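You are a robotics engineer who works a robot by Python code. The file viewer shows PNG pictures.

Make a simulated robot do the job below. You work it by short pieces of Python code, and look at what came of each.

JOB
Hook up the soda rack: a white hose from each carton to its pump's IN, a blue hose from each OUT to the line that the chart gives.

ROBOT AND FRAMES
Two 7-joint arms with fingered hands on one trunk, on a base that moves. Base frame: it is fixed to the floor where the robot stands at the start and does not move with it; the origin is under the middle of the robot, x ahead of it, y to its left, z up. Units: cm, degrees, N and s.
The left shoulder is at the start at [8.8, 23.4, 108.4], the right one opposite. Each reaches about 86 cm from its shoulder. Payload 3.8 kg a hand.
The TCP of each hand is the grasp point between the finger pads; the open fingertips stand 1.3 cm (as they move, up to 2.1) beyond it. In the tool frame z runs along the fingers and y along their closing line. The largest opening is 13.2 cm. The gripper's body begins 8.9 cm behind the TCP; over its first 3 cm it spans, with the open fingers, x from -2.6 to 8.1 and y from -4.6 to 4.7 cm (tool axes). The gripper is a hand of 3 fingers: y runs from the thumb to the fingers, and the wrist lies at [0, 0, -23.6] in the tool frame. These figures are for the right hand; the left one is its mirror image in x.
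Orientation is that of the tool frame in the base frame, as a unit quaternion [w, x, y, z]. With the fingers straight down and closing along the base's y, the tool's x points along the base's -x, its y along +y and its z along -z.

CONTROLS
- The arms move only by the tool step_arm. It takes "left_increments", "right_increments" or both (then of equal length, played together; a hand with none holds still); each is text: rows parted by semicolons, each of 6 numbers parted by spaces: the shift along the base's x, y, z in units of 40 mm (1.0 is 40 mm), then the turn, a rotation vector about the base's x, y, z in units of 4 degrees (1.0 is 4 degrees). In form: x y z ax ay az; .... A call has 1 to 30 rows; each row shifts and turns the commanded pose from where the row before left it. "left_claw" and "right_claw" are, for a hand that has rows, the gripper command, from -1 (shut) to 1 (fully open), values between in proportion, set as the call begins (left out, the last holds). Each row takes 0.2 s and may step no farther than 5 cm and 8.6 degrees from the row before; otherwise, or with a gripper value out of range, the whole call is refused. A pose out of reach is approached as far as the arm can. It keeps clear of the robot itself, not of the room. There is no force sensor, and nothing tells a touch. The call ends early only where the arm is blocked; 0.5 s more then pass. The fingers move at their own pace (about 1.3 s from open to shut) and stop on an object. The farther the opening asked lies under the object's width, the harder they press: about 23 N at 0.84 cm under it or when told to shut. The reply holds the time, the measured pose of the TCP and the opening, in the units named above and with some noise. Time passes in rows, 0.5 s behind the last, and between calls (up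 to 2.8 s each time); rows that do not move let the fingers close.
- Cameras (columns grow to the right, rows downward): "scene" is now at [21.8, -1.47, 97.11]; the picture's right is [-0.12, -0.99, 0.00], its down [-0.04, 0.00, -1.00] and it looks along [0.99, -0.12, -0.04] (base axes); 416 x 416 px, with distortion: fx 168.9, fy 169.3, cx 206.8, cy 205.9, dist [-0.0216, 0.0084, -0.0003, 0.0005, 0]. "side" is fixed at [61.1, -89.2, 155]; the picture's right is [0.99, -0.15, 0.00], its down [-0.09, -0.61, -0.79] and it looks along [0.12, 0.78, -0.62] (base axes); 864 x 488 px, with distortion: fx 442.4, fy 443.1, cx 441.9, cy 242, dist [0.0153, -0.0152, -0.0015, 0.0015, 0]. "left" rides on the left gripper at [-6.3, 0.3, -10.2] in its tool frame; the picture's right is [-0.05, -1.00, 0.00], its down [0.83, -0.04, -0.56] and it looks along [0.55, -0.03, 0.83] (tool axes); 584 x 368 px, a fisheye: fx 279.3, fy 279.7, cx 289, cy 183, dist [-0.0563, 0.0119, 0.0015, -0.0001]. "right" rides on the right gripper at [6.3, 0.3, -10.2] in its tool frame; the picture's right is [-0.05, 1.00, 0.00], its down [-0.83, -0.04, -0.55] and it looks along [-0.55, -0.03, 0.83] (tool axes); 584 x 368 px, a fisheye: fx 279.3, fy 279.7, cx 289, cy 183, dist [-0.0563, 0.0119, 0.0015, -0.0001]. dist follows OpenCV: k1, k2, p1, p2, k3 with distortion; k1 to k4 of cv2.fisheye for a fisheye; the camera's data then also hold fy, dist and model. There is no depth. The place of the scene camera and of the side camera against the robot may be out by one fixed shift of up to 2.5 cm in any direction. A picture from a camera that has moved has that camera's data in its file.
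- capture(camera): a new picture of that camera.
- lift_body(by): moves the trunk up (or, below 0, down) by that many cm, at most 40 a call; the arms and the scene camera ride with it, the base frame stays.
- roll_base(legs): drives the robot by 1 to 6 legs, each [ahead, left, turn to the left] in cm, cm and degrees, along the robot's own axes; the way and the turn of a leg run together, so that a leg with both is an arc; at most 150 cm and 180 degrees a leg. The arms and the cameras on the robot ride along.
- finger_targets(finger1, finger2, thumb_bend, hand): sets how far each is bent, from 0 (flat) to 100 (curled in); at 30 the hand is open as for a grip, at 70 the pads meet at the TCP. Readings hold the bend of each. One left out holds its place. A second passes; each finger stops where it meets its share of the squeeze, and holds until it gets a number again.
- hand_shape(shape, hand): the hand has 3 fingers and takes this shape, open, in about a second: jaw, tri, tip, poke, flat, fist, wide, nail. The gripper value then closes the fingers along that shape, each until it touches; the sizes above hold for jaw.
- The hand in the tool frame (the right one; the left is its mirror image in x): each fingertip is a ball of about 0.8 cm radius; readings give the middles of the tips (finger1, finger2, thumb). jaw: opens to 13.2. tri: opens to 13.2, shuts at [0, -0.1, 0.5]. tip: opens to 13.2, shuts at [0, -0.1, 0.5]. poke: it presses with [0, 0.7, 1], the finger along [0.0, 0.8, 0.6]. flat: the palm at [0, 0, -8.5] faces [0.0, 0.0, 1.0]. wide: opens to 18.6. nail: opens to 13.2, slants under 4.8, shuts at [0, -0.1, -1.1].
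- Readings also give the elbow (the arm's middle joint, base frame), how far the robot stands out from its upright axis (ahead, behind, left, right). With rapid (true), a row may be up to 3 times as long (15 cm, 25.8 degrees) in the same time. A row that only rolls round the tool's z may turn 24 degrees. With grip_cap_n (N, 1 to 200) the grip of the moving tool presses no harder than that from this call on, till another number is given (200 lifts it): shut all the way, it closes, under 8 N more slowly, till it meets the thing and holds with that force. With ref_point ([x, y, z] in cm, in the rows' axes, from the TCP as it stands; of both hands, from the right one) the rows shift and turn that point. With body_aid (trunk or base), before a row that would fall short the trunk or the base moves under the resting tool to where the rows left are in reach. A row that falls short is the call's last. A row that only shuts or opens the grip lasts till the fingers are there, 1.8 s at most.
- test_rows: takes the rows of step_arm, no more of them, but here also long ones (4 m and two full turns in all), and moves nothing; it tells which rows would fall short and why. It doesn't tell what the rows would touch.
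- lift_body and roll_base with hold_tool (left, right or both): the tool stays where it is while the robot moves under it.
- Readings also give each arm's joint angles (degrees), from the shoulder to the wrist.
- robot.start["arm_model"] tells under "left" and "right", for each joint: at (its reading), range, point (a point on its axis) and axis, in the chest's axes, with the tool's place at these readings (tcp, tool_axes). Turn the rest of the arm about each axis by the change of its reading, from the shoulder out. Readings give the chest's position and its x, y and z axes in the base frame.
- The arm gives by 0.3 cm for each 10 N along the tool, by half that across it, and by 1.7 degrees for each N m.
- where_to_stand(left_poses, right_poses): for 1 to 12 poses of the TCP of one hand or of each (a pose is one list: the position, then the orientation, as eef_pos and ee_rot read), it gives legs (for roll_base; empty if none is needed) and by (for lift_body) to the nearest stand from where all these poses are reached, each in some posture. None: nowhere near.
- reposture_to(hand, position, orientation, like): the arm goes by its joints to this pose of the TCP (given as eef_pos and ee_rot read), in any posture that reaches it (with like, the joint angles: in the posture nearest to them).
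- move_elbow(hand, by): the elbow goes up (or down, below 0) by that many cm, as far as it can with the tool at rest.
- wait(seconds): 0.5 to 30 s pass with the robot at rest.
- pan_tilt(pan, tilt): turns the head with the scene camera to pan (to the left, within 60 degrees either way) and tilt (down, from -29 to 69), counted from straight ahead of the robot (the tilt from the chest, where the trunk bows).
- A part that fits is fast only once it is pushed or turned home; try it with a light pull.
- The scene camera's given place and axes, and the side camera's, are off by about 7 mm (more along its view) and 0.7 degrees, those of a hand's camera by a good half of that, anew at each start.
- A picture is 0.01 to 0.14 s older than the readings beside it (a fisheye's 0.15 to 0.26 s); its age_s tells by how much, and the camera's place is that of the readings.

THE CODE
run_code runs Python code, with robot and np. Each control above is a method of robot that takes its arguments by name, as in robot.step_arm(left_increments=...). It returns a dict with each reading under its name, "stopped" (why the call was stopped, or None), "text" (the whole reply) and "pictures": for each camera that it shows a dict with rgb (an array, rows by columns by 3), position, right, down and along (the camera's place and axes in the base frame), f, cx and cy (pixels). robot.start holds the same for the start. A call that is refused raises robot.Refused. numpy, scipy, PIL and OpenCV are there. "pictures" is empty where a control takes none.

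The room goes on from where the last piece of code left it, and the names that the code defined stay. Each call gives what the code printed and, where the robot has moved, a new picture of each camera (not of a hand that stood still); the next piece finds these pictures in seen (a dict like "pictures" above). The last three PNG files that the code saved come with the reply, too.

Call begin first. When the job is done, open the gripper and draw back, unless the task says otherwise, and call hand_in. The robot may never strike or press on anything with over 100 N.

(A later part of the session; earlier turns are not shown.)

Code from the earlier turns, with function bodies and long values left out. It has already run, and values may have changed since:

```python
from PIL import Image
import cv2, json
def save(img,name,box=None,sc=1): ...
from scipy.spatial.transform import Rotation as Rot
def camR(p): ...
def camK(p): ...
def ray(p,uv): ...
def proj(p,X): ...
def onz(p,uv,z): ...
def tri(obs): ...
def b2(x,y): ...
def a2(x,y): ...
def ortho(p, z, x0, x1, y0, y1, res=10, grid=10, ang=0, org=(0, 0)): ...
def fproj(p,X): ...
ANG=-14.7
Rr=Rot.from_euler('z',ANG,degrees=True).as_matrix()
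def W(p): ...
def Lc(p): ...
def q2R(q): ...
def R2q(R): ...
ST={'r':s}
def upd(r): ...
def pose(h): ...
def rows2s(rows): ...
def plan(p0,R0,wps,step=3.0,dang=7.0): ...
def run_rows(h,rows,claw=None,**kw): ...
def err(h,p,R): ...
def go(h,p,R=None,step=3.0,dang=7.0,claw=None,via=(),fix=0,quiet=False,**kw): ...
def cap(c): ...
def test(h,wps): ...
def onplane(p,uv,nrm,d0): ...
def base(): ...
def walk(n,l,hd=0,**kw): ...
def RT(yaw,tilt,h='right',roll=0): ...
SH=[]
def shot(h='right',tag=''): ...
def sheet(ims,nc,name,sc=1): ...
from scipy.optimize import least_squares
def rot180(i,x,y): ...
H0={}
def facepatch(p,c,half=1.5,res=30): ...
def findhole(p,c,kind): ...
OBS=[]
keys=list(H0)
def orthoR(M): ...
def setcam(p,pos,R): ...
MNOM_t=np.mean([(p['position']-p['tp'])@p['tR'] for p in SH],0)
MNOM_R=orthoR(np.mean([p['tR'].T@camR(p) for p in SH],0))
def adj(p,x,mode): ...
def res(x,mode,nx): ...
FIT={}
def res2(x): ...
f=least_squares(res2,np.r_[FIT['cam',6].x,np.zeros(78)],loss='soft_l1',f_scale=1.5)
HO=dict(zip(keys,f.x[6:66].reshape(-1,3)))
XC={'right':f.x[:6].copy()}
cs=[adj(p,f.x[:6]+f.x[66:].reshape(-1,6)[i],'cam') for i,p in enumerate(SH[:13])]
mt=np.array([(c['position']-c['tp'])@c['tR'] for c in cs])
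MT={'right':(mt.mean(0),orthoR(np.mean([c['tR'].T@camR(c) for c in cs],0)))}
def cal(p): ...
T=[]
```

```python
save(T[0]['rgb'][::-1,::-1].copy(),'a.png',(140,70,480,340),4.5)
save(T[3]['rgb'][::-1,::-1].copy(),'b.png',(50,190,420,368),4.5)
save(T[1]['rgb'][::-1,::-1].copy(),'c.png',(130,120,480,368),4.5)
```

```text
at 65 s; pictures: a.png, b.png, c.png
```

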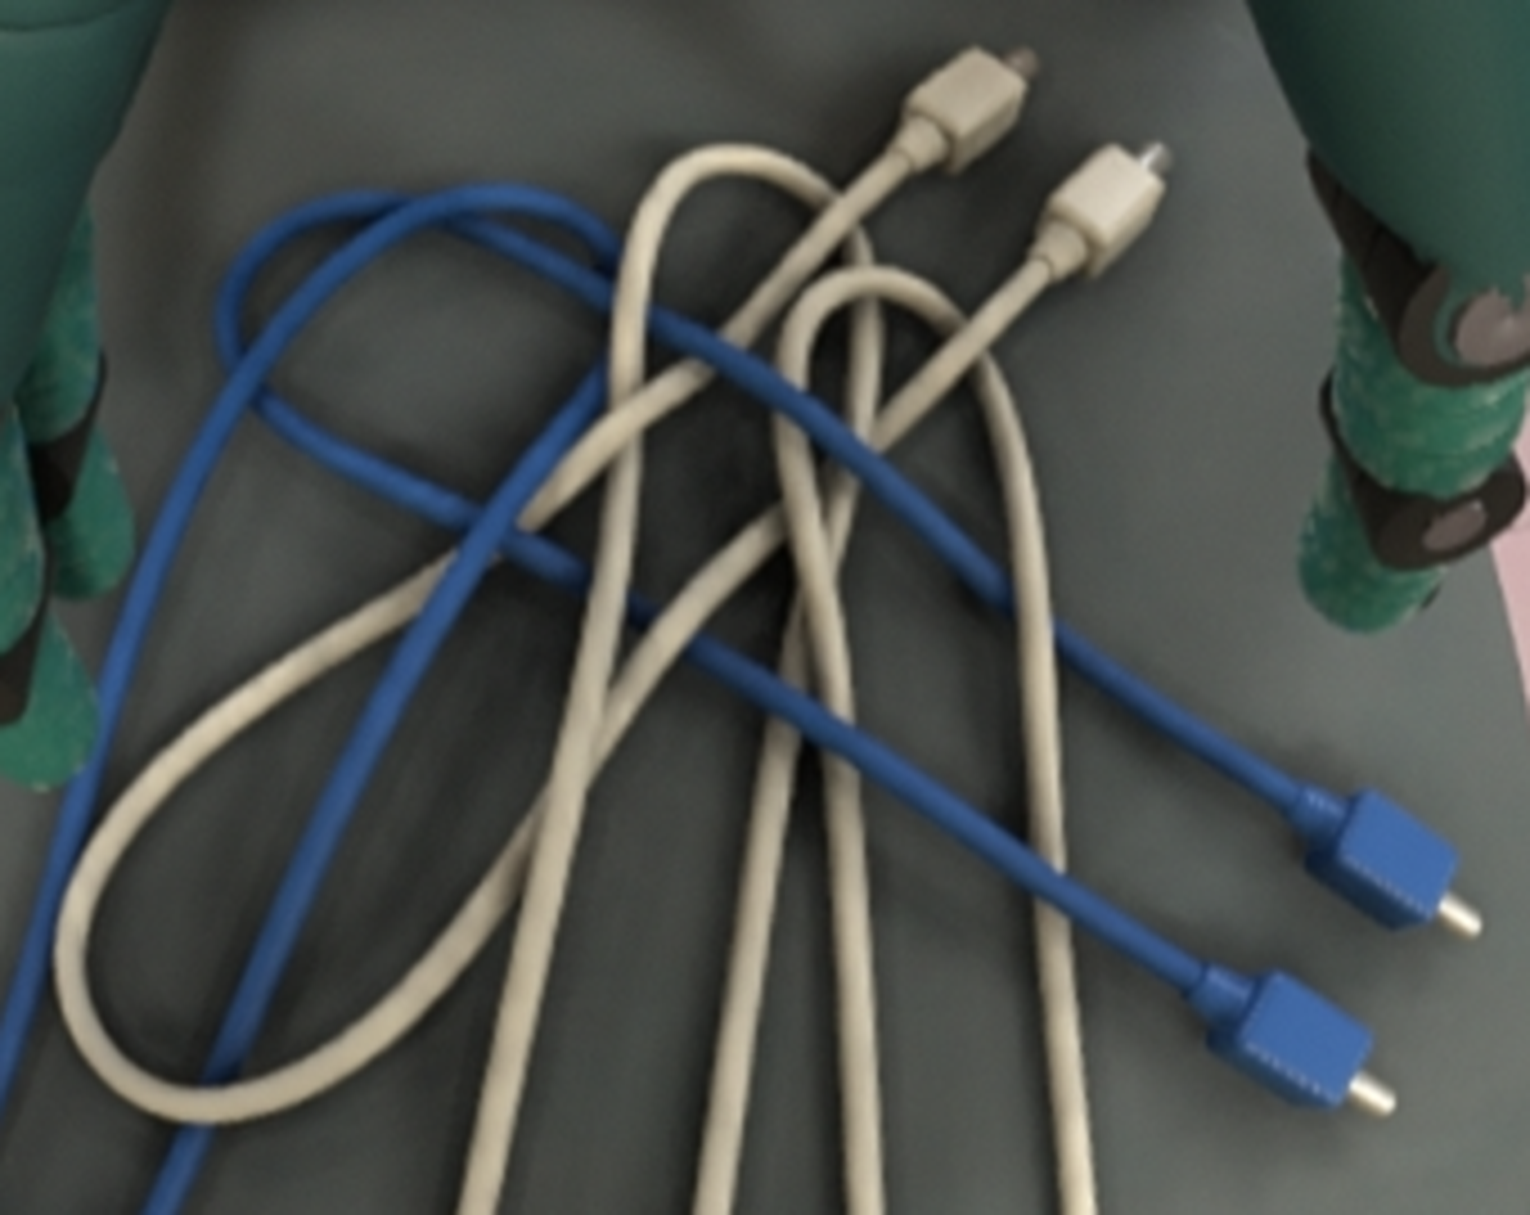

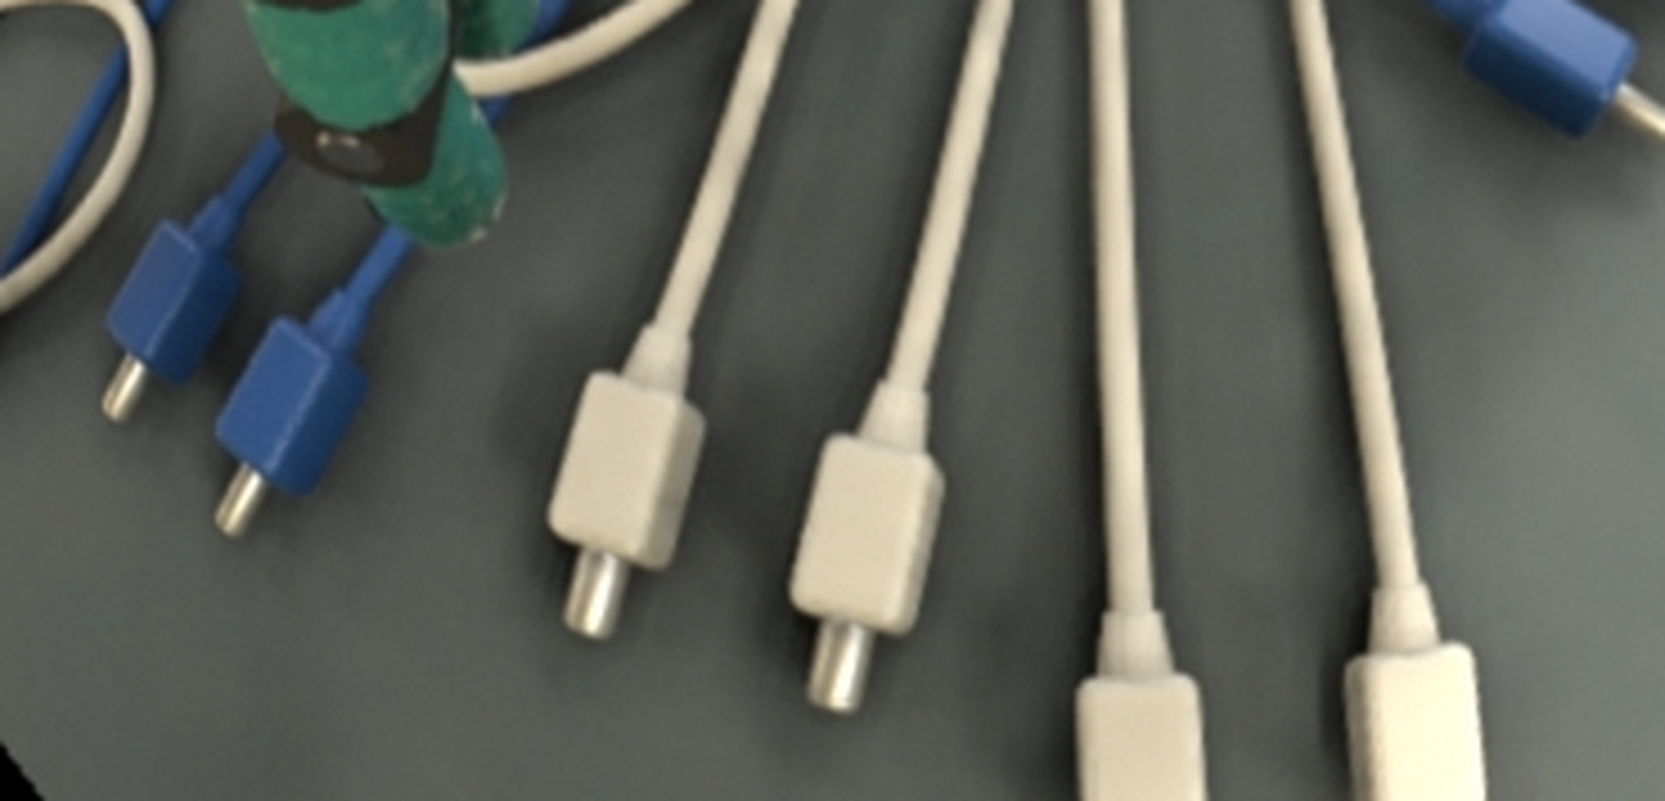

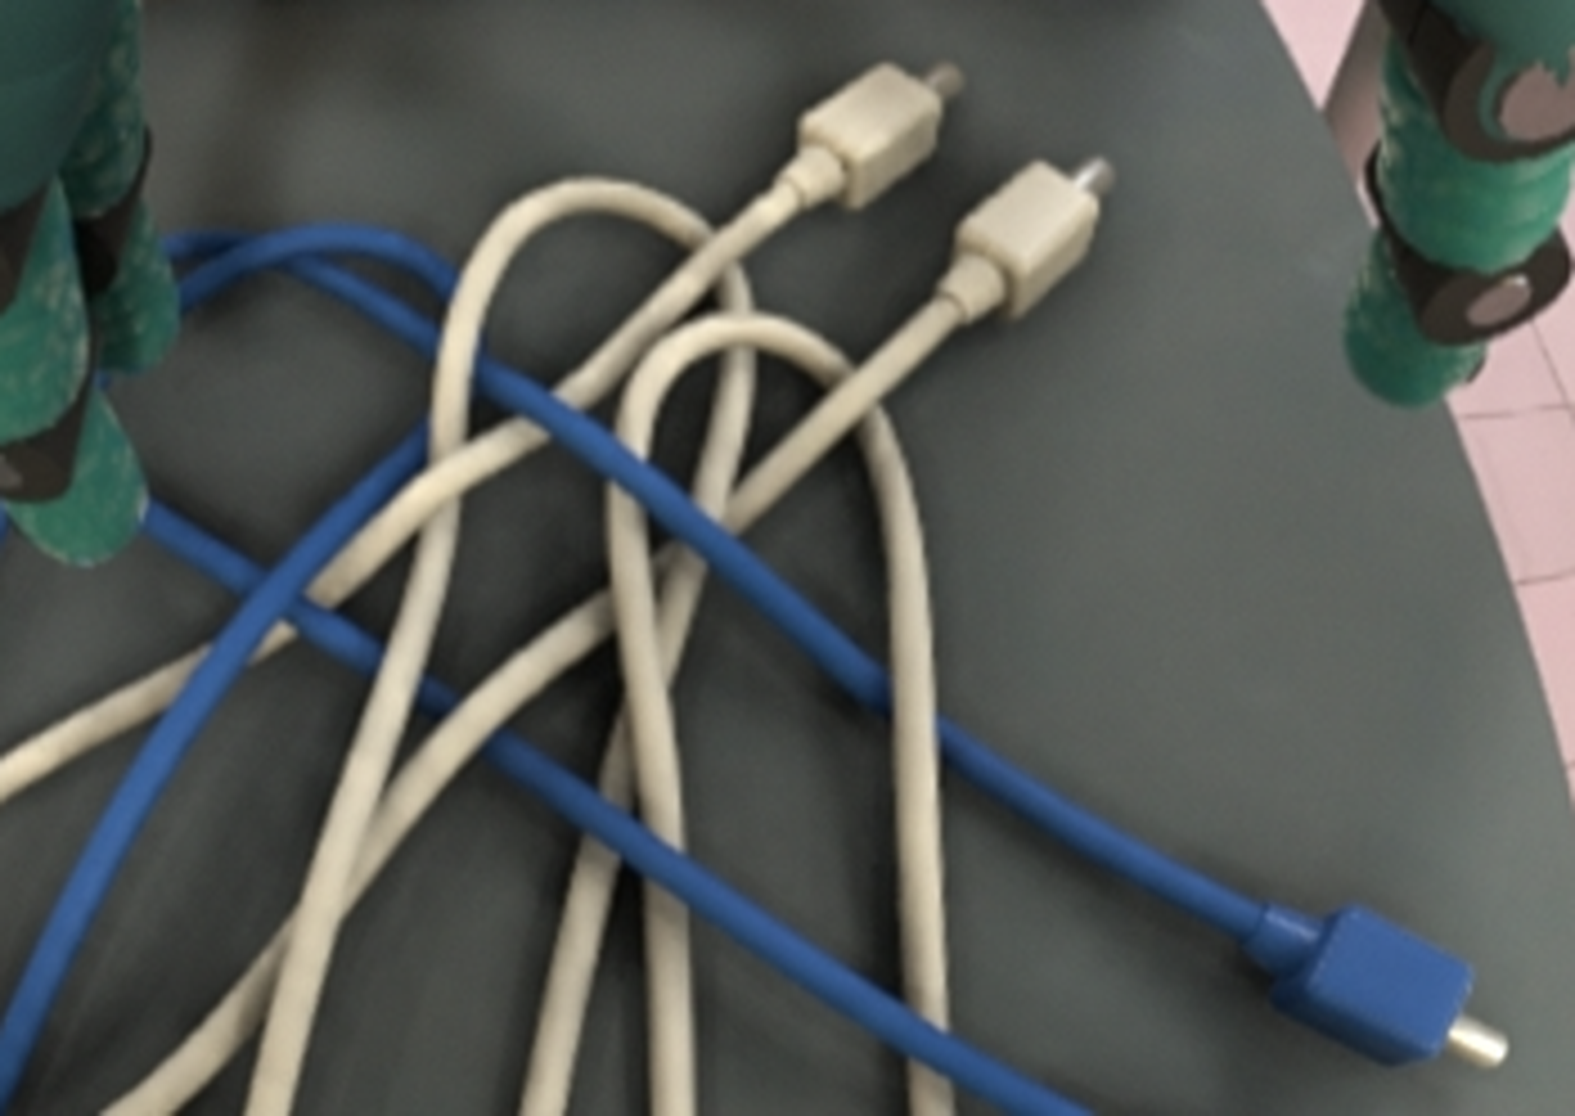

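```python
for pp,(yw,tl,rl) in [([60,-12,85],(0,-5,0)),([64,-8,87],(-75,30,0))]:
    r=go('right',W(pp),RT(yw,tl,roll=rl),via=[(W([pp[0],pp[1],89]),RT(yw,tl,roll=rl))]);T.append(cal(shot()))
sheet([p['rgb'][::-1,::-1] for p in T[-2:]],1,'a.png',2.2)
def rb(x,y,x0,y0,sc): return (583-(x0+(x+.5)/sc-.5),367-(y0+(y+.5)/sc-.5))
for uv in [(595,372),(685,400),(648,555),(548,520),(585,630)]:
    print(Lc(onz(T[3],rb(*uv,50,190,4.5),81.2)))
print(tri([(T[0],rb(1470,922,140,70,4.5)),(T[1],rb(1497,1049,130,120,4.5)),(T[2],(583-811/1.6,367-(902/1.6-368)))]))
```

```text
go right rackpos [ 59.79 -11.88  85.04] err [ 0.17 -0.17 -0.04] [-0.17  0.05 -0.2 ] w 13.04 j [95.2, 73.3, -61.7, 129.2, 96.4, -91.3, -11.4]
go right rackpos [64.11 -7.95 86.93] err [-0.11 -0.02  0.07] [-0.18 -0.42 -0.01] w 13.04 j [128.4, 47.8, -95.4, 118.3, 94.1, -100.0, 80.4]
[ 60.54 -12.32  81.2 ]
[ 60.16 -13.82  81.2 ]
[ 57.75 -13.35  81.2 ]
[ 58.15 -11.71  81.2 ]
[ 56.51 -12.39  81.2 ]
(array([ 57.04, -48.74,  80.11]), [0.05, 0.08, 0.11])
at 70 s; pictures: scene, right, side, a.png
```

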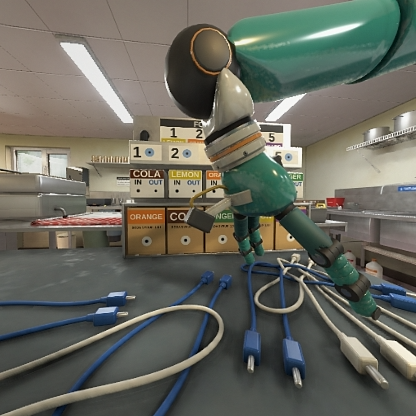

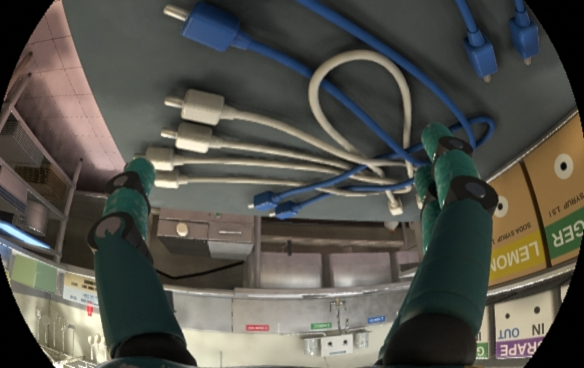

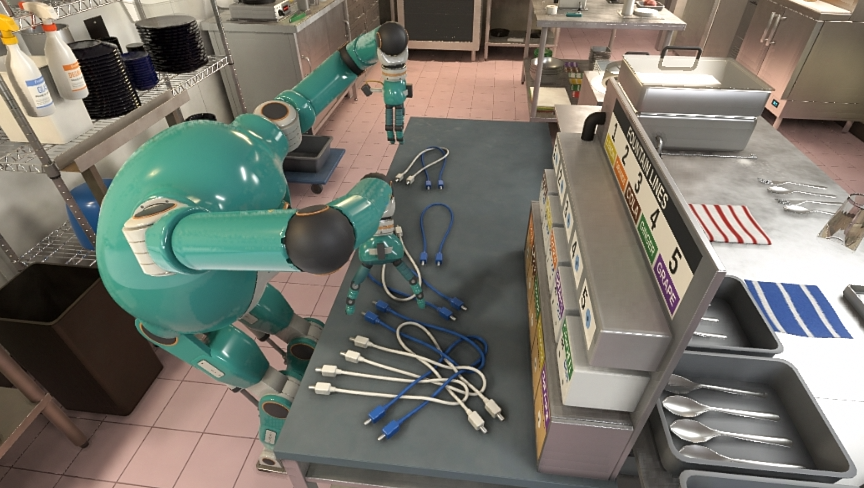

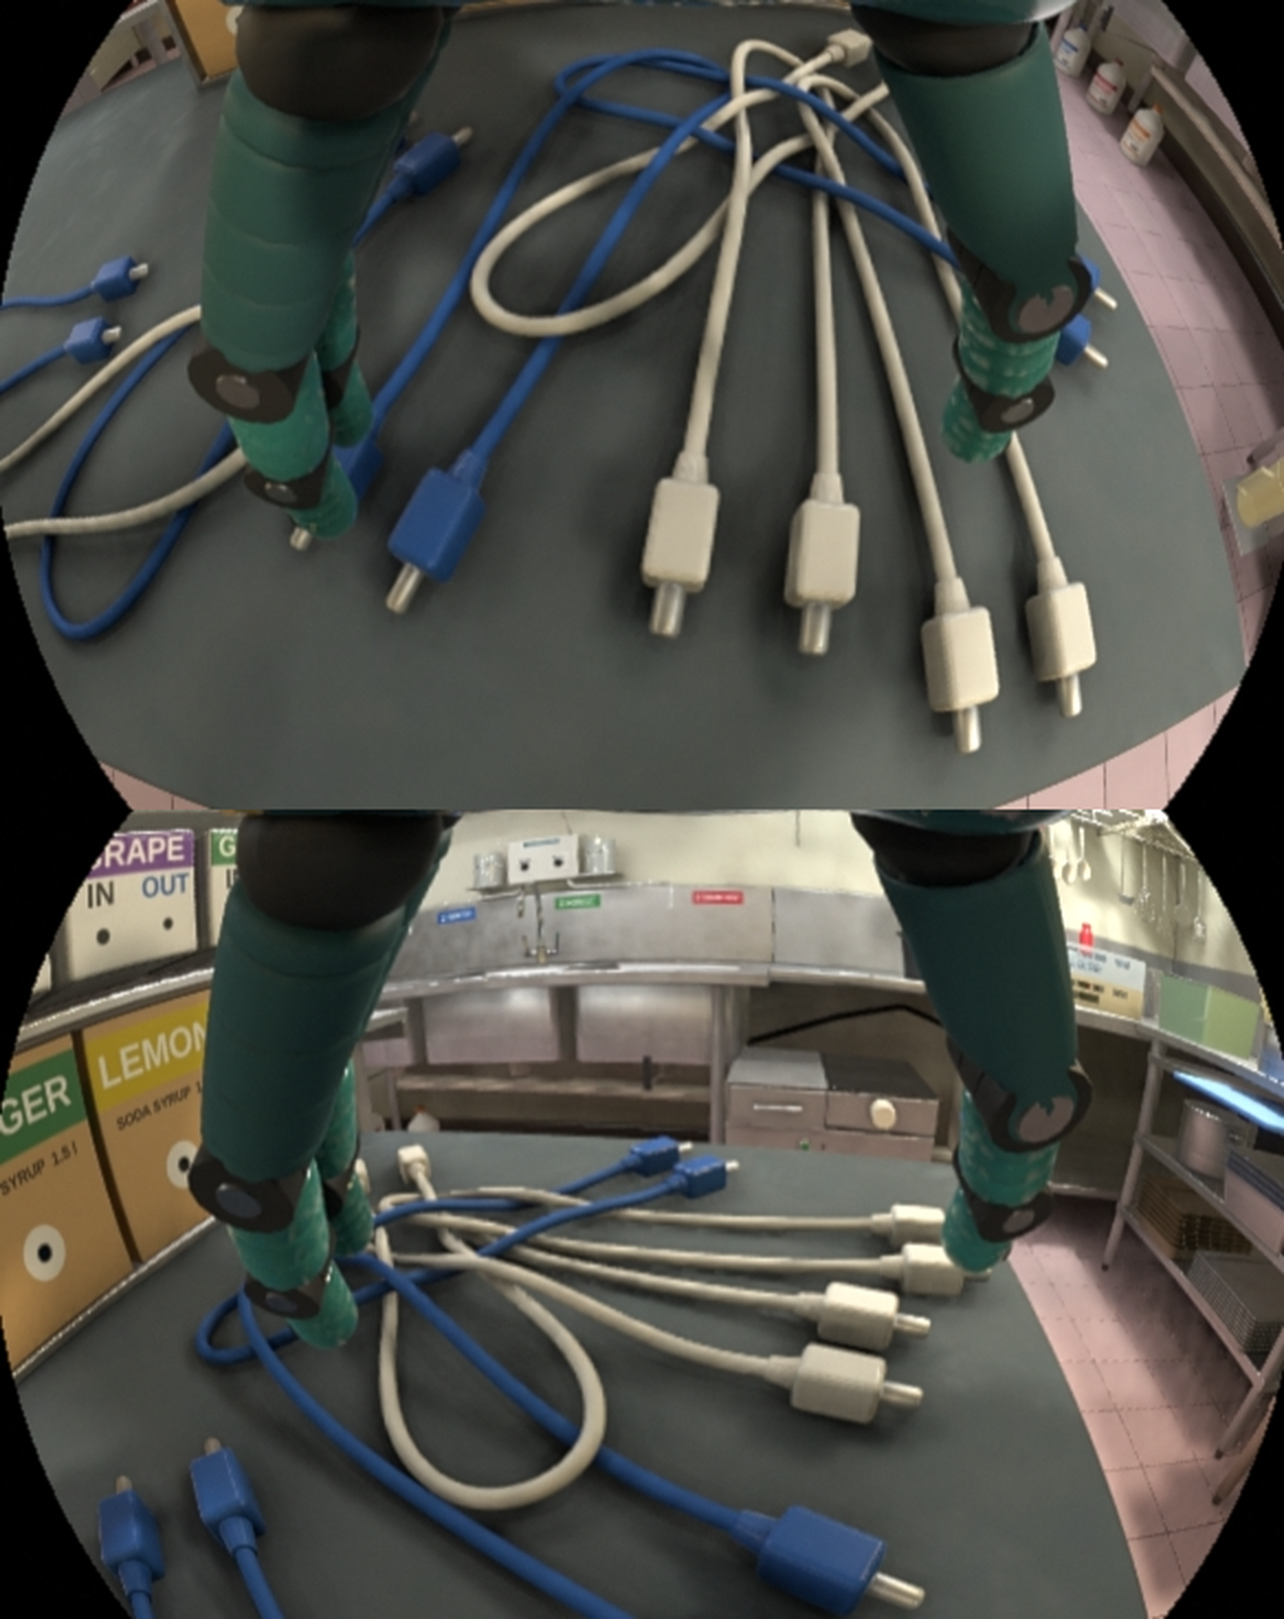

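```python
rows=[]
for kk in 'ciol':
    row=[]
    for n in range(1,6):
        k=kk+str(n);best=None
        for i,kx,uv,d in OBS:
            if kx==k:
                v=W(HO[k])-cs[i]['position'];q=np.linalg.norm(v)/abs(Lc(v)[0]/np.linalg.norm(v))
                if best is None or q<best[0]:best=(q,i)
        row.append(facepatch(cs[best[1]],HO[k],1.6,60)[0])
        print(k,np.round([o[3] for o in OBS if o[1]==k],2))
    rows+=row
sheet(rows,5,'a.png')
save(T[4]['rgb'][::-1,::-1].copy(),'b.png',(160,190,510,350),5)
save(T[5]['rgb'][::-1,::-1].copy(),'c.png',(330,170,470,368),7)
```

```text
c1 [0.93 0.92 0.93 0.99 0.94]
c2 [0.91 0.91 0.92 0.92 0.91 0.95 0.93]
c3 [0.91 0.92 0.92 0.92 0.92 0.93]
c4 [0.92 0.93 0.92 0.91 0.93]
c5 [0.92 0.94 0.93 0.92 0.92 0.94]
i1 [0.95 0.93 0.95 0.93 0.92 0.9  0.92]
i2 [0.93 0.92 0.92 0.95 0.91 0.92]
i3 [0.91 0.92 0.92 0.93 0.93 0.91 0.91 0.91 0.91]
i4 [0.92 0.92 0.94 0.93 0.93 0.93 0.91 0.92 0.92]
i5 [0.93 0.93 0.94 0.91 0.92 0.94 0.92 0.93 0.91]
o1 [0.75 0.72 0.76 0.74 0.71]
o2 [0.76 0.72 0.72 0.73 0.73 0.74 0.73 0.73 0.75]
o3 [0.72 0.73 0.73 0.73 0.73 0.73 0.72 0.72 0.72]
o4 [0.74 0.73 0.75 0.75 0.73 0.73 0.75 0.73 0.72 0.74]
o5 [0.73 0.73 0.73 0.72 0.73 0.73 0.74]
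l1 [0.74 0.68 0.75 0.69]
l2 [0.69 0.74 0.71]
l3 [0.69 0.69 0.68 0.71 0.7  0.71 0.69]
l4 [0.71 0.69 0.71 0.7  0.69 0.72 0.71 0.7 ]
l5 [0.69 0.71 0.71 0.7  0.71 0.71]
at 70 s; pictures: a.png, b.png, c.png
```

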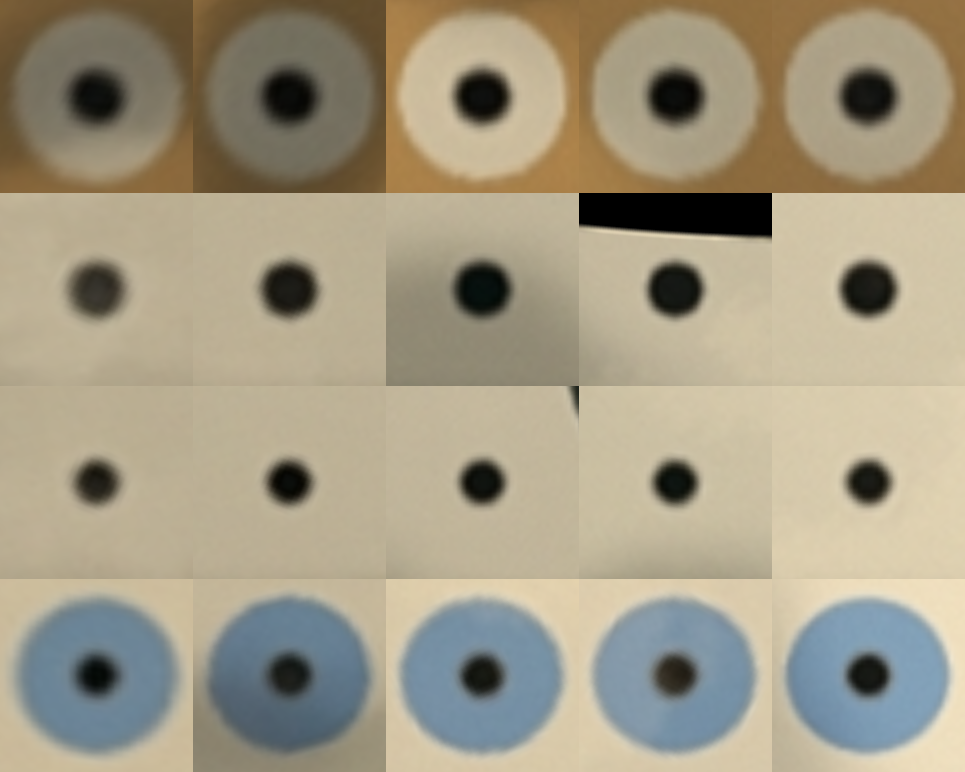

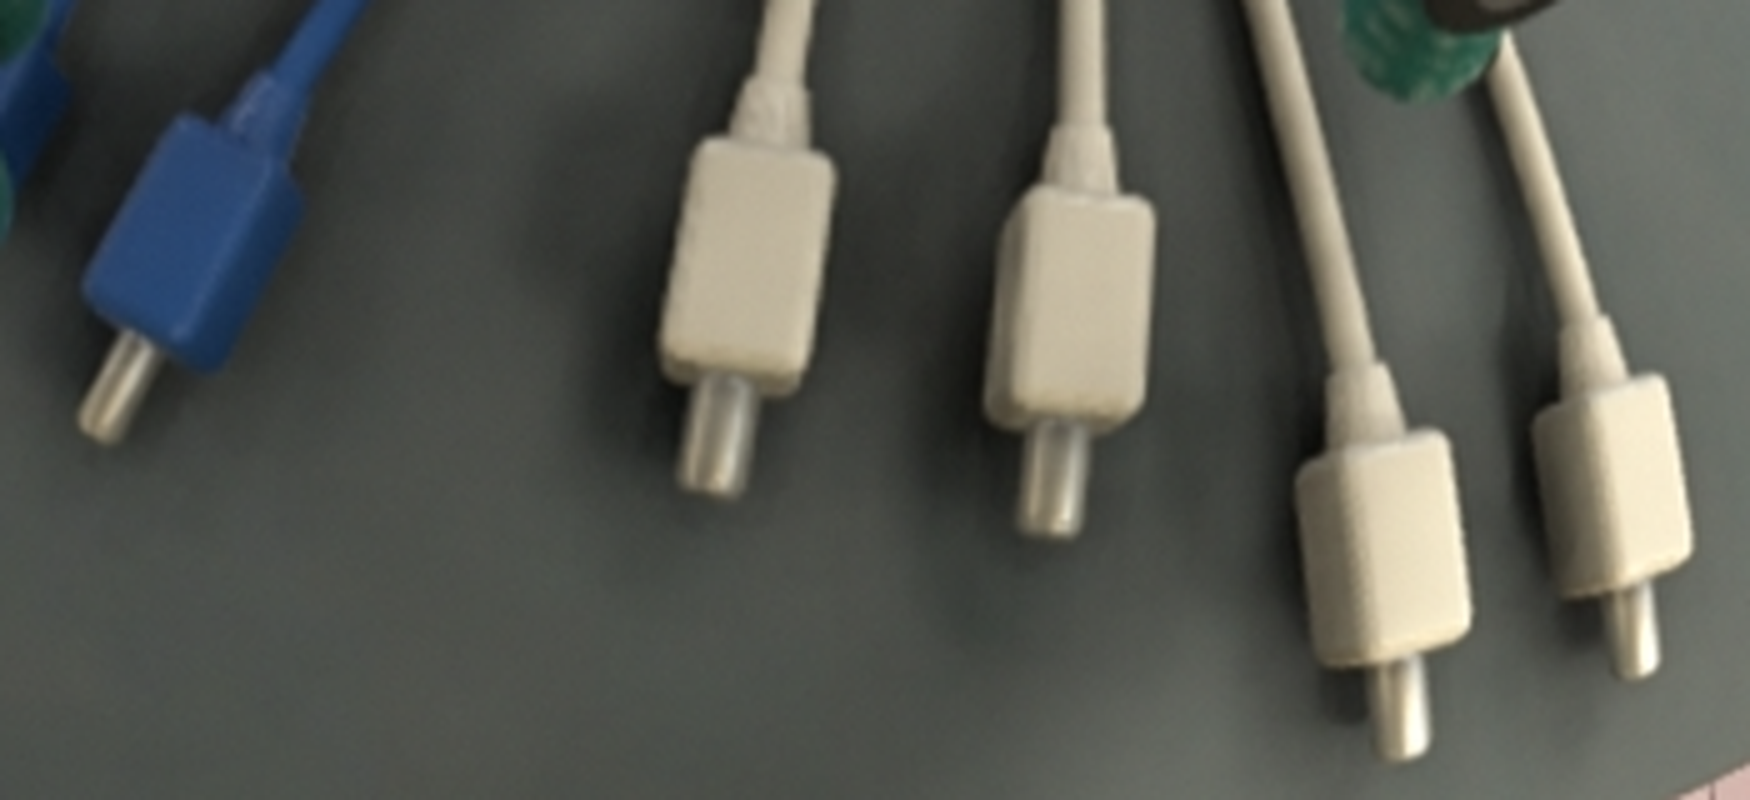

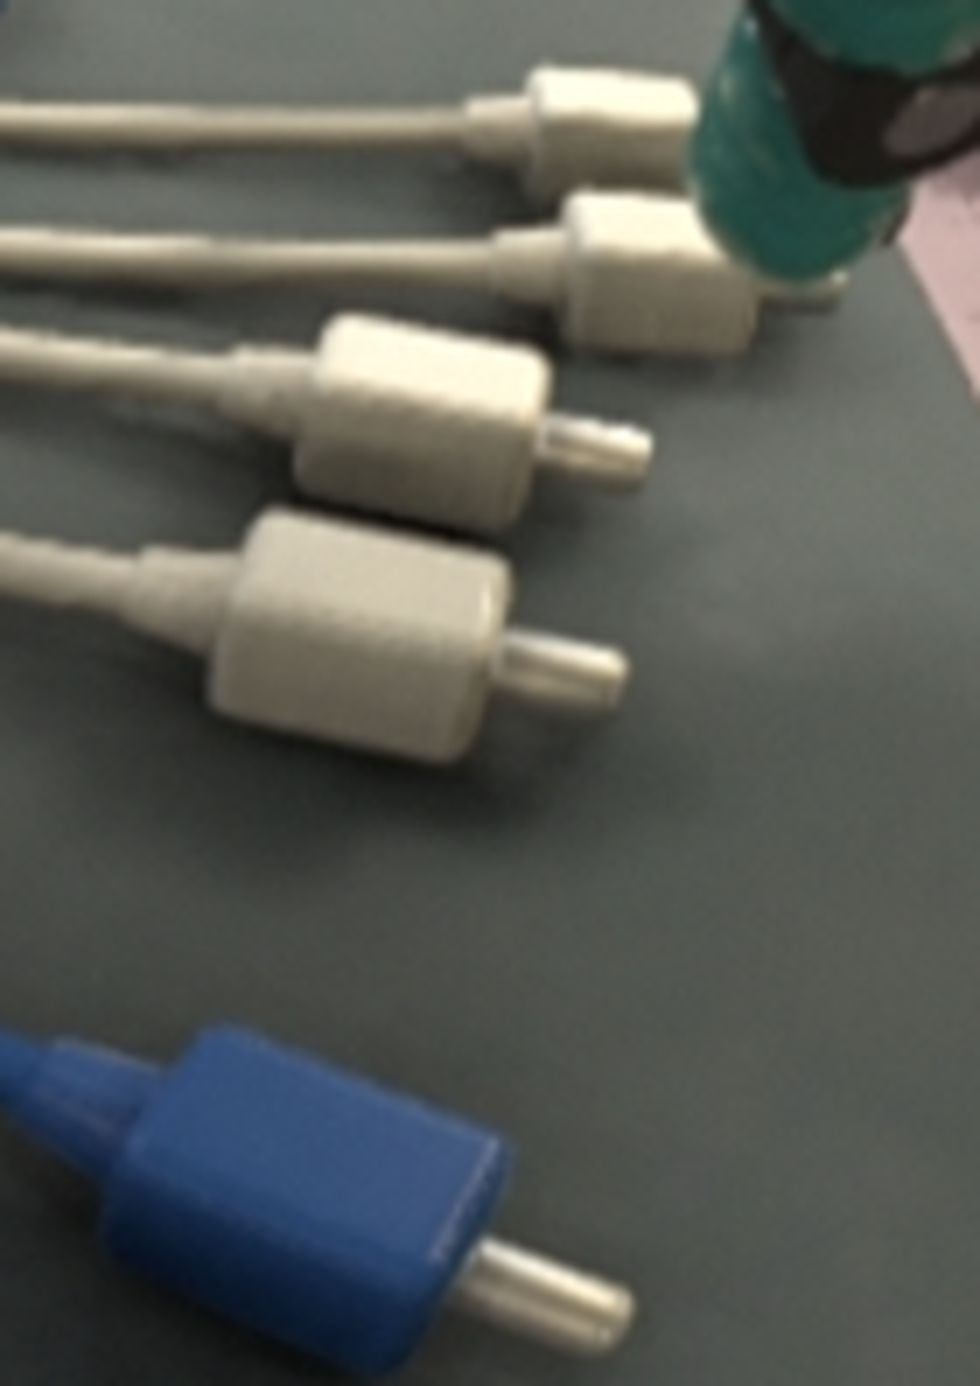

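```python
DIM={'w':dict(L=2.6,Wd=1.6,H=1.6,r=.2,rp=.39,lp=1.4),'b':dict(L=2.6,Wd=1.6,H=1.6,r=.2,rp=.3,lp=1.4)}
import itertools
from scipy.spatial import ConvexHull
SG=np.array(list(itertools.product([-1,1],repeat=3)),float)
EDG=[(i,j) for i in range(8) for j in range(i+1,8) if np.sum(SG[i]!=SG[j])==1]
def sdf(X,D,parts='bpr'):
    out=[]
    if 'b' in parts:
        q=np.abs(X)-(np.array([D['L'],D['Wd'],D['H']])/2-D['r']);out.append(np.linalg.norm(np.maximum(q,0),axis=-1)+np.minimum(q.max(-1),0)-D['r'])
    rr=np.hypot(X[...,1],X[...,2])
    if 'p' in parts: out.append(np.maximum(rr-D['rp'],np.abs(X[...,0]-(D['L']+D['lp'])/2)-D['lp']/2))
    if 'r' in parts:
        t=-X[...,0]-D['L']/2;out.append(np.maximum(rr-np.maximum(.55-.15*t,.36),np.abs(t-2)-2))
    return np.min(out,0)
def samples(oc,D):
    # oc: camera centre in the plug frame. gives specs (kind,...) of outline points
    S=[]
    h=np.array([D['L'],D['Wd'],D['H']])/2-D['r'];C=SG*h
    for i,j in EDG:
        ax=int(np.argmax(SG[i]!=SG[j]));o=[a for a in range(3) if a!=ax]
        vis=[SG[i][a]*oc[a]>h[a] for a in o]
        if vis[0]!=vis[1]:
            for t in np.linspace(.04,.96,9 if ax==0 else 6): S.append((0,i,j,t))
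    for sg in(-1,1):
        for t in np.linspace(.15,.85,5): S.append((1,sg,0,t))
    for a in np.radians([-60,-30,0,30,60]): S.append((2,0,0,a))
    return S
def spts(S,oc,D):
    h=np.array([D['L'],D['Wd'],D['H']])/2-D['r'];C=SG*h;X=[];N=[]
    rad=np.array([0,oc[1],oc[2]]);dr=np.linalg.norm(rad);rad/=dr;ex=np.array([1.,0,0]);sd=np.cross(ex,rad)
    for k,i,j,t in S:
        if k==0:
            m=C[i]+(C[j]-C[i])*t;n=np.cross(C[j]-C[i],m-oc);n/=np.linalg.norm(n)
            if n@m<0:n=-n
            X.append(m+n*D['r']);N.append(n)
        elif k==1:
            X.append(ex*(D['L']/2+t*D['lp'])+i*sd*D['rp']);N.append(i*sd)
        else:
            xt=D['L']/2+D['lp']-.1;sg=1 if oc[0]<xt else -1
            u=sg*rad*np.cos(t)+sd*np.sin(t);m=ex*xt+u*(D['rp']-.1);n=np.cross(np.cross(ex,u),m-oc);n/=np.linalg.norm(n)
            if n@(ex+u*.5)<0:n=-n
            X.append(m+.1*n);N.append(n)
    return np.array(X),np.array(N)
def visible(S,X,oc,D):
    d=X-oc;d/=np.linalg.norm(d,axis=1)[:,None];ts=np.linspace(-3.5,3.5,70)
    Q=X[:,None]+d[:,None]*ts[None,:,None];k=np.array([a[0] for a in S])
    return np.where(k==0,sdf(Q,D,'pr').min(1)>.06,sdf(Q,D,'b').min(1)>.06)
def chan(p,col):
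    im=p['rgb'].astype(np.float32)
    if col=='w': return im[...,0]
    return im[...,2]-.5*im[...,0]-.5*im[...,1]
def isfinger(rgb):
    rgb=rgb.astype(float);return (rgb[...,1]>1.3*rgb[...,0]+4)&(rgb[...,1]>0.92*rgb[...,2])
def edges(p,c,R,D,col,rng,pin=True):
    oc=(p['position']-c)@R;S=samples(oc,D)
    if not pin:S=[a for a in S if a[0]==0]
    X,N=spts(S,oc,D);ok=visible(S,X,oc,D)
    u=fproj(p,X@R.T+c);n=fproj(p,(X+.02*N)@R.T+c)-u
    vd=X-oc;tg=np.cross(vd/np.linalg.norm(vd,axis=1)[:,None],N);tg=fproj(p,(X+.02*tg)@R.T+c)-u;tg/=np.linalg.norm(tg,axis=1)[:,None]+1e-9
    n-=tg*np.sum(n*tg,1)[:,None];n/=np.linalg.norm(n,axis=1)[:,None]+1e-9
    ts=np.arange(-rng-1,rng+1.01,.25);G=(u[:,None]+n[:,None]*ts[None,:,None]).astype(np.float32)
    ch=chan(p,col);rgbf=p['rgb'].astype(np.float32)
    pr=np.mean([cv2.remap(ch,G[...,0]+np.float32(o*tg[:,:1]),G[...,1]+np.float32(o*tg[:,1:]),cv2.INTER_CUBIC) for o in(-1,0,1)],0)
    pc=np.mean([cv2.remap(rgbf,G[...,0]+np.float32(o*tg[:,:1]),G[...,1]+np.float32(o*tg[:,1:]),cv2.INTER_CUBIC) for o in(-1,0,1)],0)
    g=(pr[:,:-8]-pr[:,8:]);tt=ts[4:-4];gp=np.linalg.norm(pc[:,:-8]-pc[:,8:],axis=2)/1.7
    out=[]
    for a in range(len(S)):
        if not ok[a] or not(3<u[a,0]<p['rgb'].shape[1]-3 and 3<u[a,1]<p['rgb'].shape[0]-3):continue
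        gg=g[a] if S[a][0]==0 else gp[a]
        if S[a][0]==0 and col=='w': gg=np.where(g[a]>0,g[a],.6*gp[a])
        m=int(np.argmax(gg*np.exp(-.5*(tt/rng/1.2)**2)))
        while 0<m<len(tt)-1 and gg[m+1]>gg[m]:m+=1
        while 0<m<len(tt)-1 and gg[m-1]>gg[m]:m-=1
        if m in(0,len(tt)-1) or gg[m]<8:continue
        de=gg[m-1]-2*gg[m]+gg[m+1];t=tt[m]+(.25*.5*(gg[m-1]-gg[m+1])/de if de<0 else 0)
        if isfinger(pc[a,max(m-4,0)]):continue
        out.append((S[a],u[a]+n[a]*t,n[a],(1. if S[a][0]==0 else .6)*(.5 if isfinger(pc[a,min(m+12,len(ts)-1)]) else 1)))
    return out
def fitplug(views,c,R,col,prior=(1,1,1,.3,.3,.3),dims=(),rngs=(7,5,3,2,2),D=None,pin=True,c0=None,R0=None):
    D=dict(D or DIM[col]);c=np.array(c,float);c0=c.copy() if c0 is None else c0;R0=R.copy() if R0 is None else R0;pr=np.array(prior,float)
    for rng in rngs:
        E=[edges(p,c,R,D,col,rng,pin) for p in views]
        def unp(x):
            D2=dict(D);D2.update({k:D[k]+v for k,v in zip(dims,x[6:])});return c+R@x[:3],R@Rot.from_rotvec(x[3:6]).as_matrix(),D2
        def f(x):
            c2,R2,D2=unp(x);o=[]
            for p,e in zip(views,E):
                if not e:continue
                X,_=spts([a[0] for a in e],(p['position']-c2)@R2,D2)
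                rr=np.sum((fproj(p,X@R2.T+c2)-np.array([a[1] for a in e]))*np.array([a[2] for a in e]),1)
                sc=.2*rng;o.append(np.sign(rr)*sc*np.sqrt(np.log1p((rr/sc)**2))*np.array([a[3] for a in e])/.5)
            return np.r_[np.concatenate(o) if o else [],np.r_[(c2-c0)@R0,Rot.from_matrix(R0.T@R2).as_rotvec()]/pr,x[6:]/.3]
        sol=least_squares(f,np.zeros(6+len(dims)),diff_step=None,x_scale=1,max_nfev=12)
        c,R,D=unp(sol.x)
    ne=sum(len(e) for e in E)
    return c,R,D,dict(n=ne,rms=float(np.sqrt(np.mean(sol.fun[:max(ne,1)]**2))*.5),sd=np.sqrt(np.diag(np.linalg.inv(sol.jac.T@sol.jac))),E=E)
def overlay(p,c,R,D,E=None,half=55,sc=6,marks=()):
    u0=proj(p,c);x0,y0=int(u0[0]-half),int(u0[1]-half)
    im=np.array(Image.fromarray(p['rgb']).crop((x0,y0,x0+2*half,y0+2*half)).resize((2*half*sc,)*2,Image.BICUBIC))
    f=lambda u:tuple(int(v) for v in((u-[x0,y0]+.5)*sc))
    oc=(p['position']-c)@R;S=samples(oc,D);X,N=spts(S,oc,D);ok=visible(S,X,oc,D)
    for u in fproj(p,X@R.T+c)[ok]: cv2.circle(im,f(u),2,(255,0,0),-1)
    for e in E or []: cv2.circle(im,f(e[1]),1,(0,255,0),-1)
    for m in marks: cv2.drawMarker(im,f(proj(p,m)),(255,0,255),cv2.MARKER_CROSS,10,1)
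    return im[::-1,::-1] if p['model']=='fisheye' else im
def RP(yaw): return Rr@Rot.from_euler('z',yaw,degrees=True).as_matrix()
vs=[T[3],T[4],T[5]];ims=[]
c,R,D,I=fitplug(vs,W([59,-12.8,80.15]),RP(168),'w',dims=('L','Wd','H','rp','lp'),rngs=(9,7,5,3,2,2))
print(Lc(c),Rot.from_matrix(Rr.T@R).as_euler('ZYX',True),D,I['n'],I['rms'],I['sd']);ims+=[overlay(p,c,R,D,e,45,6) for p,e in zip(vs,I['E'])]
cb=onz(T[4],rb(190,240,160,190,5),80.15);print(Lc(cb))
c,R,D,I=fitplug(vs,cb,RP(150),'b',dims=('L','Wd','H','rp','lp'),rngs=(9,7,5,3,2,2))
print(Lc(c),Rot.from_matrix(Rr.T@R).as_euler('ZYX',True),D,I['n'],I['rms'],I['sd']);ims+=[overlay(p,c,R,D,e,45,6) for p,e in zip(vs,I['E'])]
sheet(ims,3,'a.png')
```

```text
[ 59.29 -12.39  79.9 ] [167.51  -0.9    3.02] {'L': np.float64(2.7761375969701776), 'Wd': np.float64(1.711299251092619), 'H': np.float64(1.5837088305648588), 'r': 0.2, 'rp': np.float64(0.3038883923085607), 'lp': np.float64(1.3845718238705966)} 135 0.30581153730440536 [0.01 0.01 0.01 0.03 0.01 0.01 0.02 0.03 0.04 0.02 0.02]
[59.78 -5.52 80.15]
[59.76 -5.54 79.96] [154.92  -2.18  -0.45] {'L': np.float64(2.7273369065646067), 'Wd': np.float64(1.649691585242623), 'H': np.float64(1.616570649704926), 'r': 0.2, 'rp': np.float64(0.2195640723573321), 'lp': np.float64(1.4231722997059975)} 139 0.3077743485061675 [0.01 0.01 0.01 0.02 0.01 0.01 0.01 0.04 0.07 0.02 0.02]
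at 70 s; pictures: a.png
```

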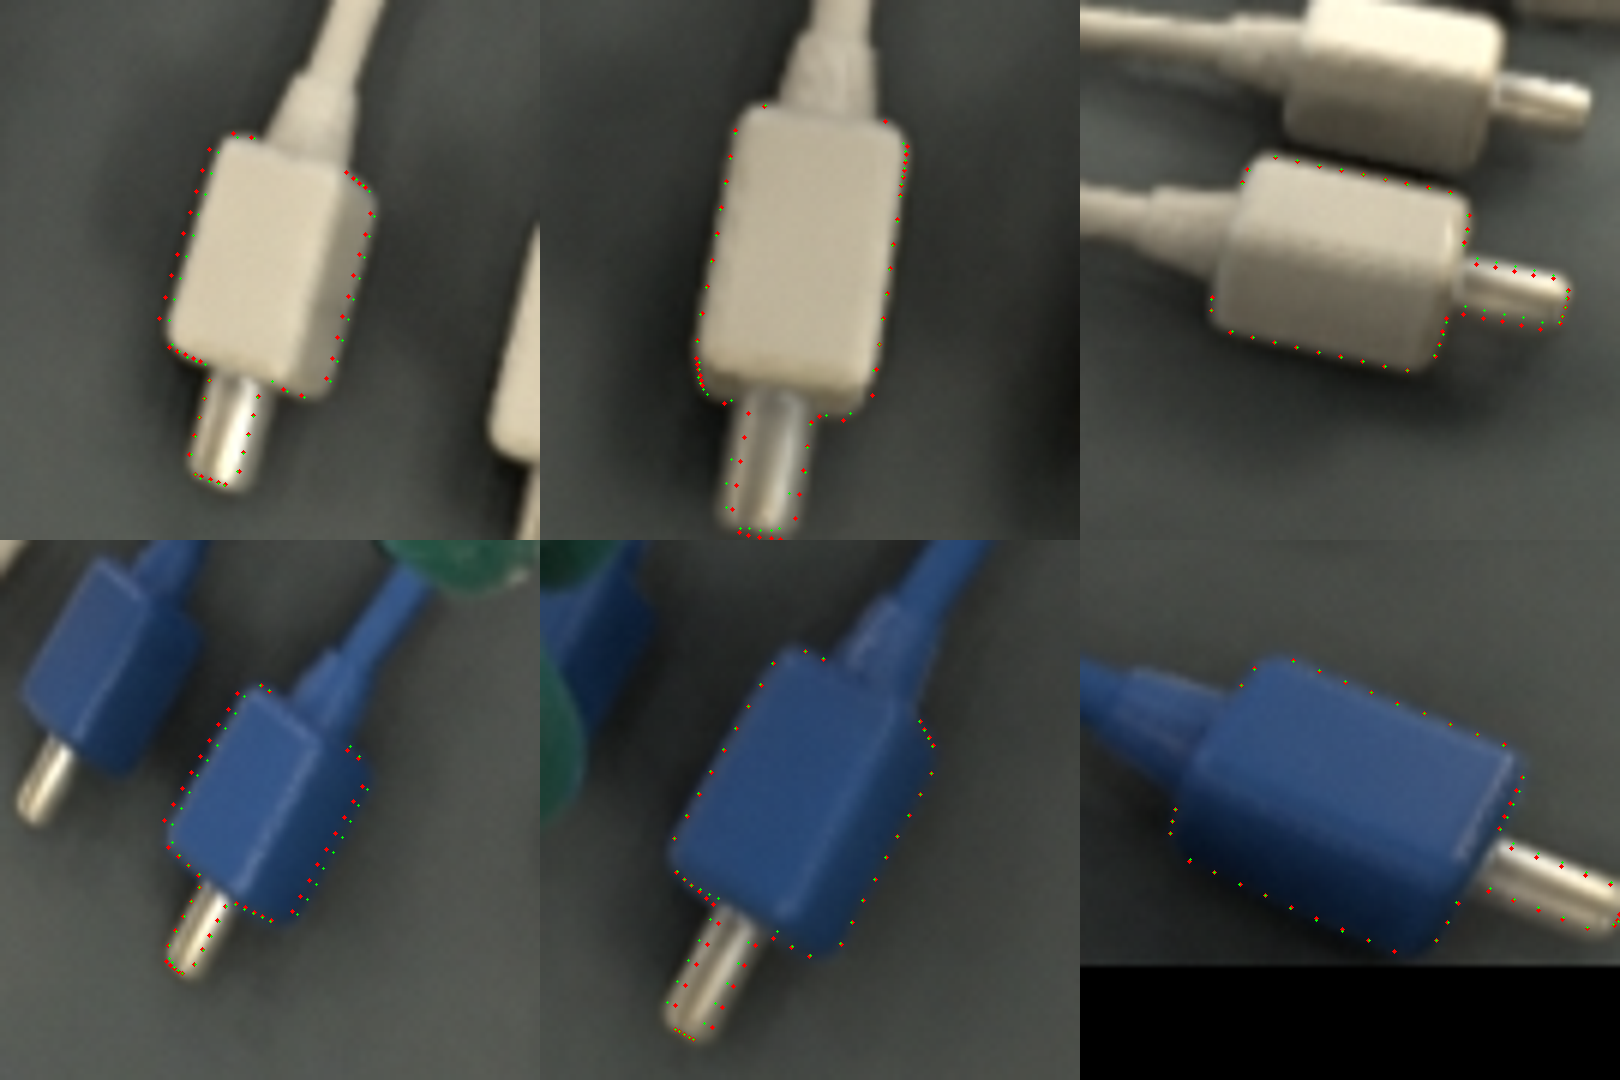

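```python
for k,rp in (('w',.38),('b',.28)): DIM[k]=dict(L=2.72,Wd=1.64,H=1.62,r=.2,rp=rp,lp=1.42)
DIM['w'].update(L=2.76,Wd=1.68,H=1.64)
ZT=79.15;ZP=79.95
def cl(w): return float(np.clip(2*w/13.2-1,-1,1))
def toolcam(p):
    # the camera in the tool frame
    t,R=MT[p['hand']];return setcam(p,t,R)
def ballpts(o,c,r,n=24):
    v=c-o;d=np.linalg.norm(v);v=v/d;a=np.cross(v,[.3,.5,.1]);a/=np.linalg.norm(a);b=np.cross(v,a);th=np.linspace(0,2*np.pi,n,endpoint=False)
    return c-v*r*r/d+r*np.sqrt(1-r*r/d/d)*(np.cos(th)[:,None]*a+np.sin(th)[:,None]*b)
def tipsview(p,box=(190,90,410,260),sc=6):
    q=toolcam(p);im=np.array(Image.fromarray(p['rgb']).crop(box).resize(((box[2]-box[0])*sc,(box[3]-box[1])*sc),Image.BICUBIC))
    for t in p['tips']:
        for u in fproj(q,ballpts(q['position'],np.array(t),.8)): cv2.circle(im,tuple(int(v) for v in (u-box[:2]+.5)*sc),2,(255,0,0),-1)
    return im[::-1,::-1].copy()
r=go('right',W([64,-2,93]),RT(0,0),via=[(W([64,-8,93]),RT(-75,30))],claw=cl(2.8))
p=shot();save(tipsview(p),'a.png');print(p['tips'],p['w'])
r=go('right',W([66,5,104]),RT(0,-10),claw=1)
p=cal(shot());T.append(p)
def rmap(p,z=ZP,n0=45,n1=100,l0=-40,l1=50,res=16,grid=5): return ortho(p,z,n0,n1,l0,l1,res,grid,ANG)
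save(rmap(p),'b.png')
```

```text
go right rackpos [64.1  -2.12 93.  ] err [-0.06  0.14 -0.  ] [-0.21  0.14  0.47] w 2.96 j [124.1, 60.0, -78.0, 116.8, 105.6, -87.3, -5.1]
[[1.15, 2.16, 0.53], [-1.18, 2.2, 0.48], [-0.11, -2.34, 0.4]] 2.96
go right rackpos [ 66.01   5.16 103.9 ] err [-0.05 -0.15  0.1 ] [ 0.11  0.16 -0.53] w 13.07 j [134.7, 44.5, -73.9, 87.1, 121.1, -102.3, -13.1]
at 76 s; pictures: scene, right, side, a.png, b.png
```

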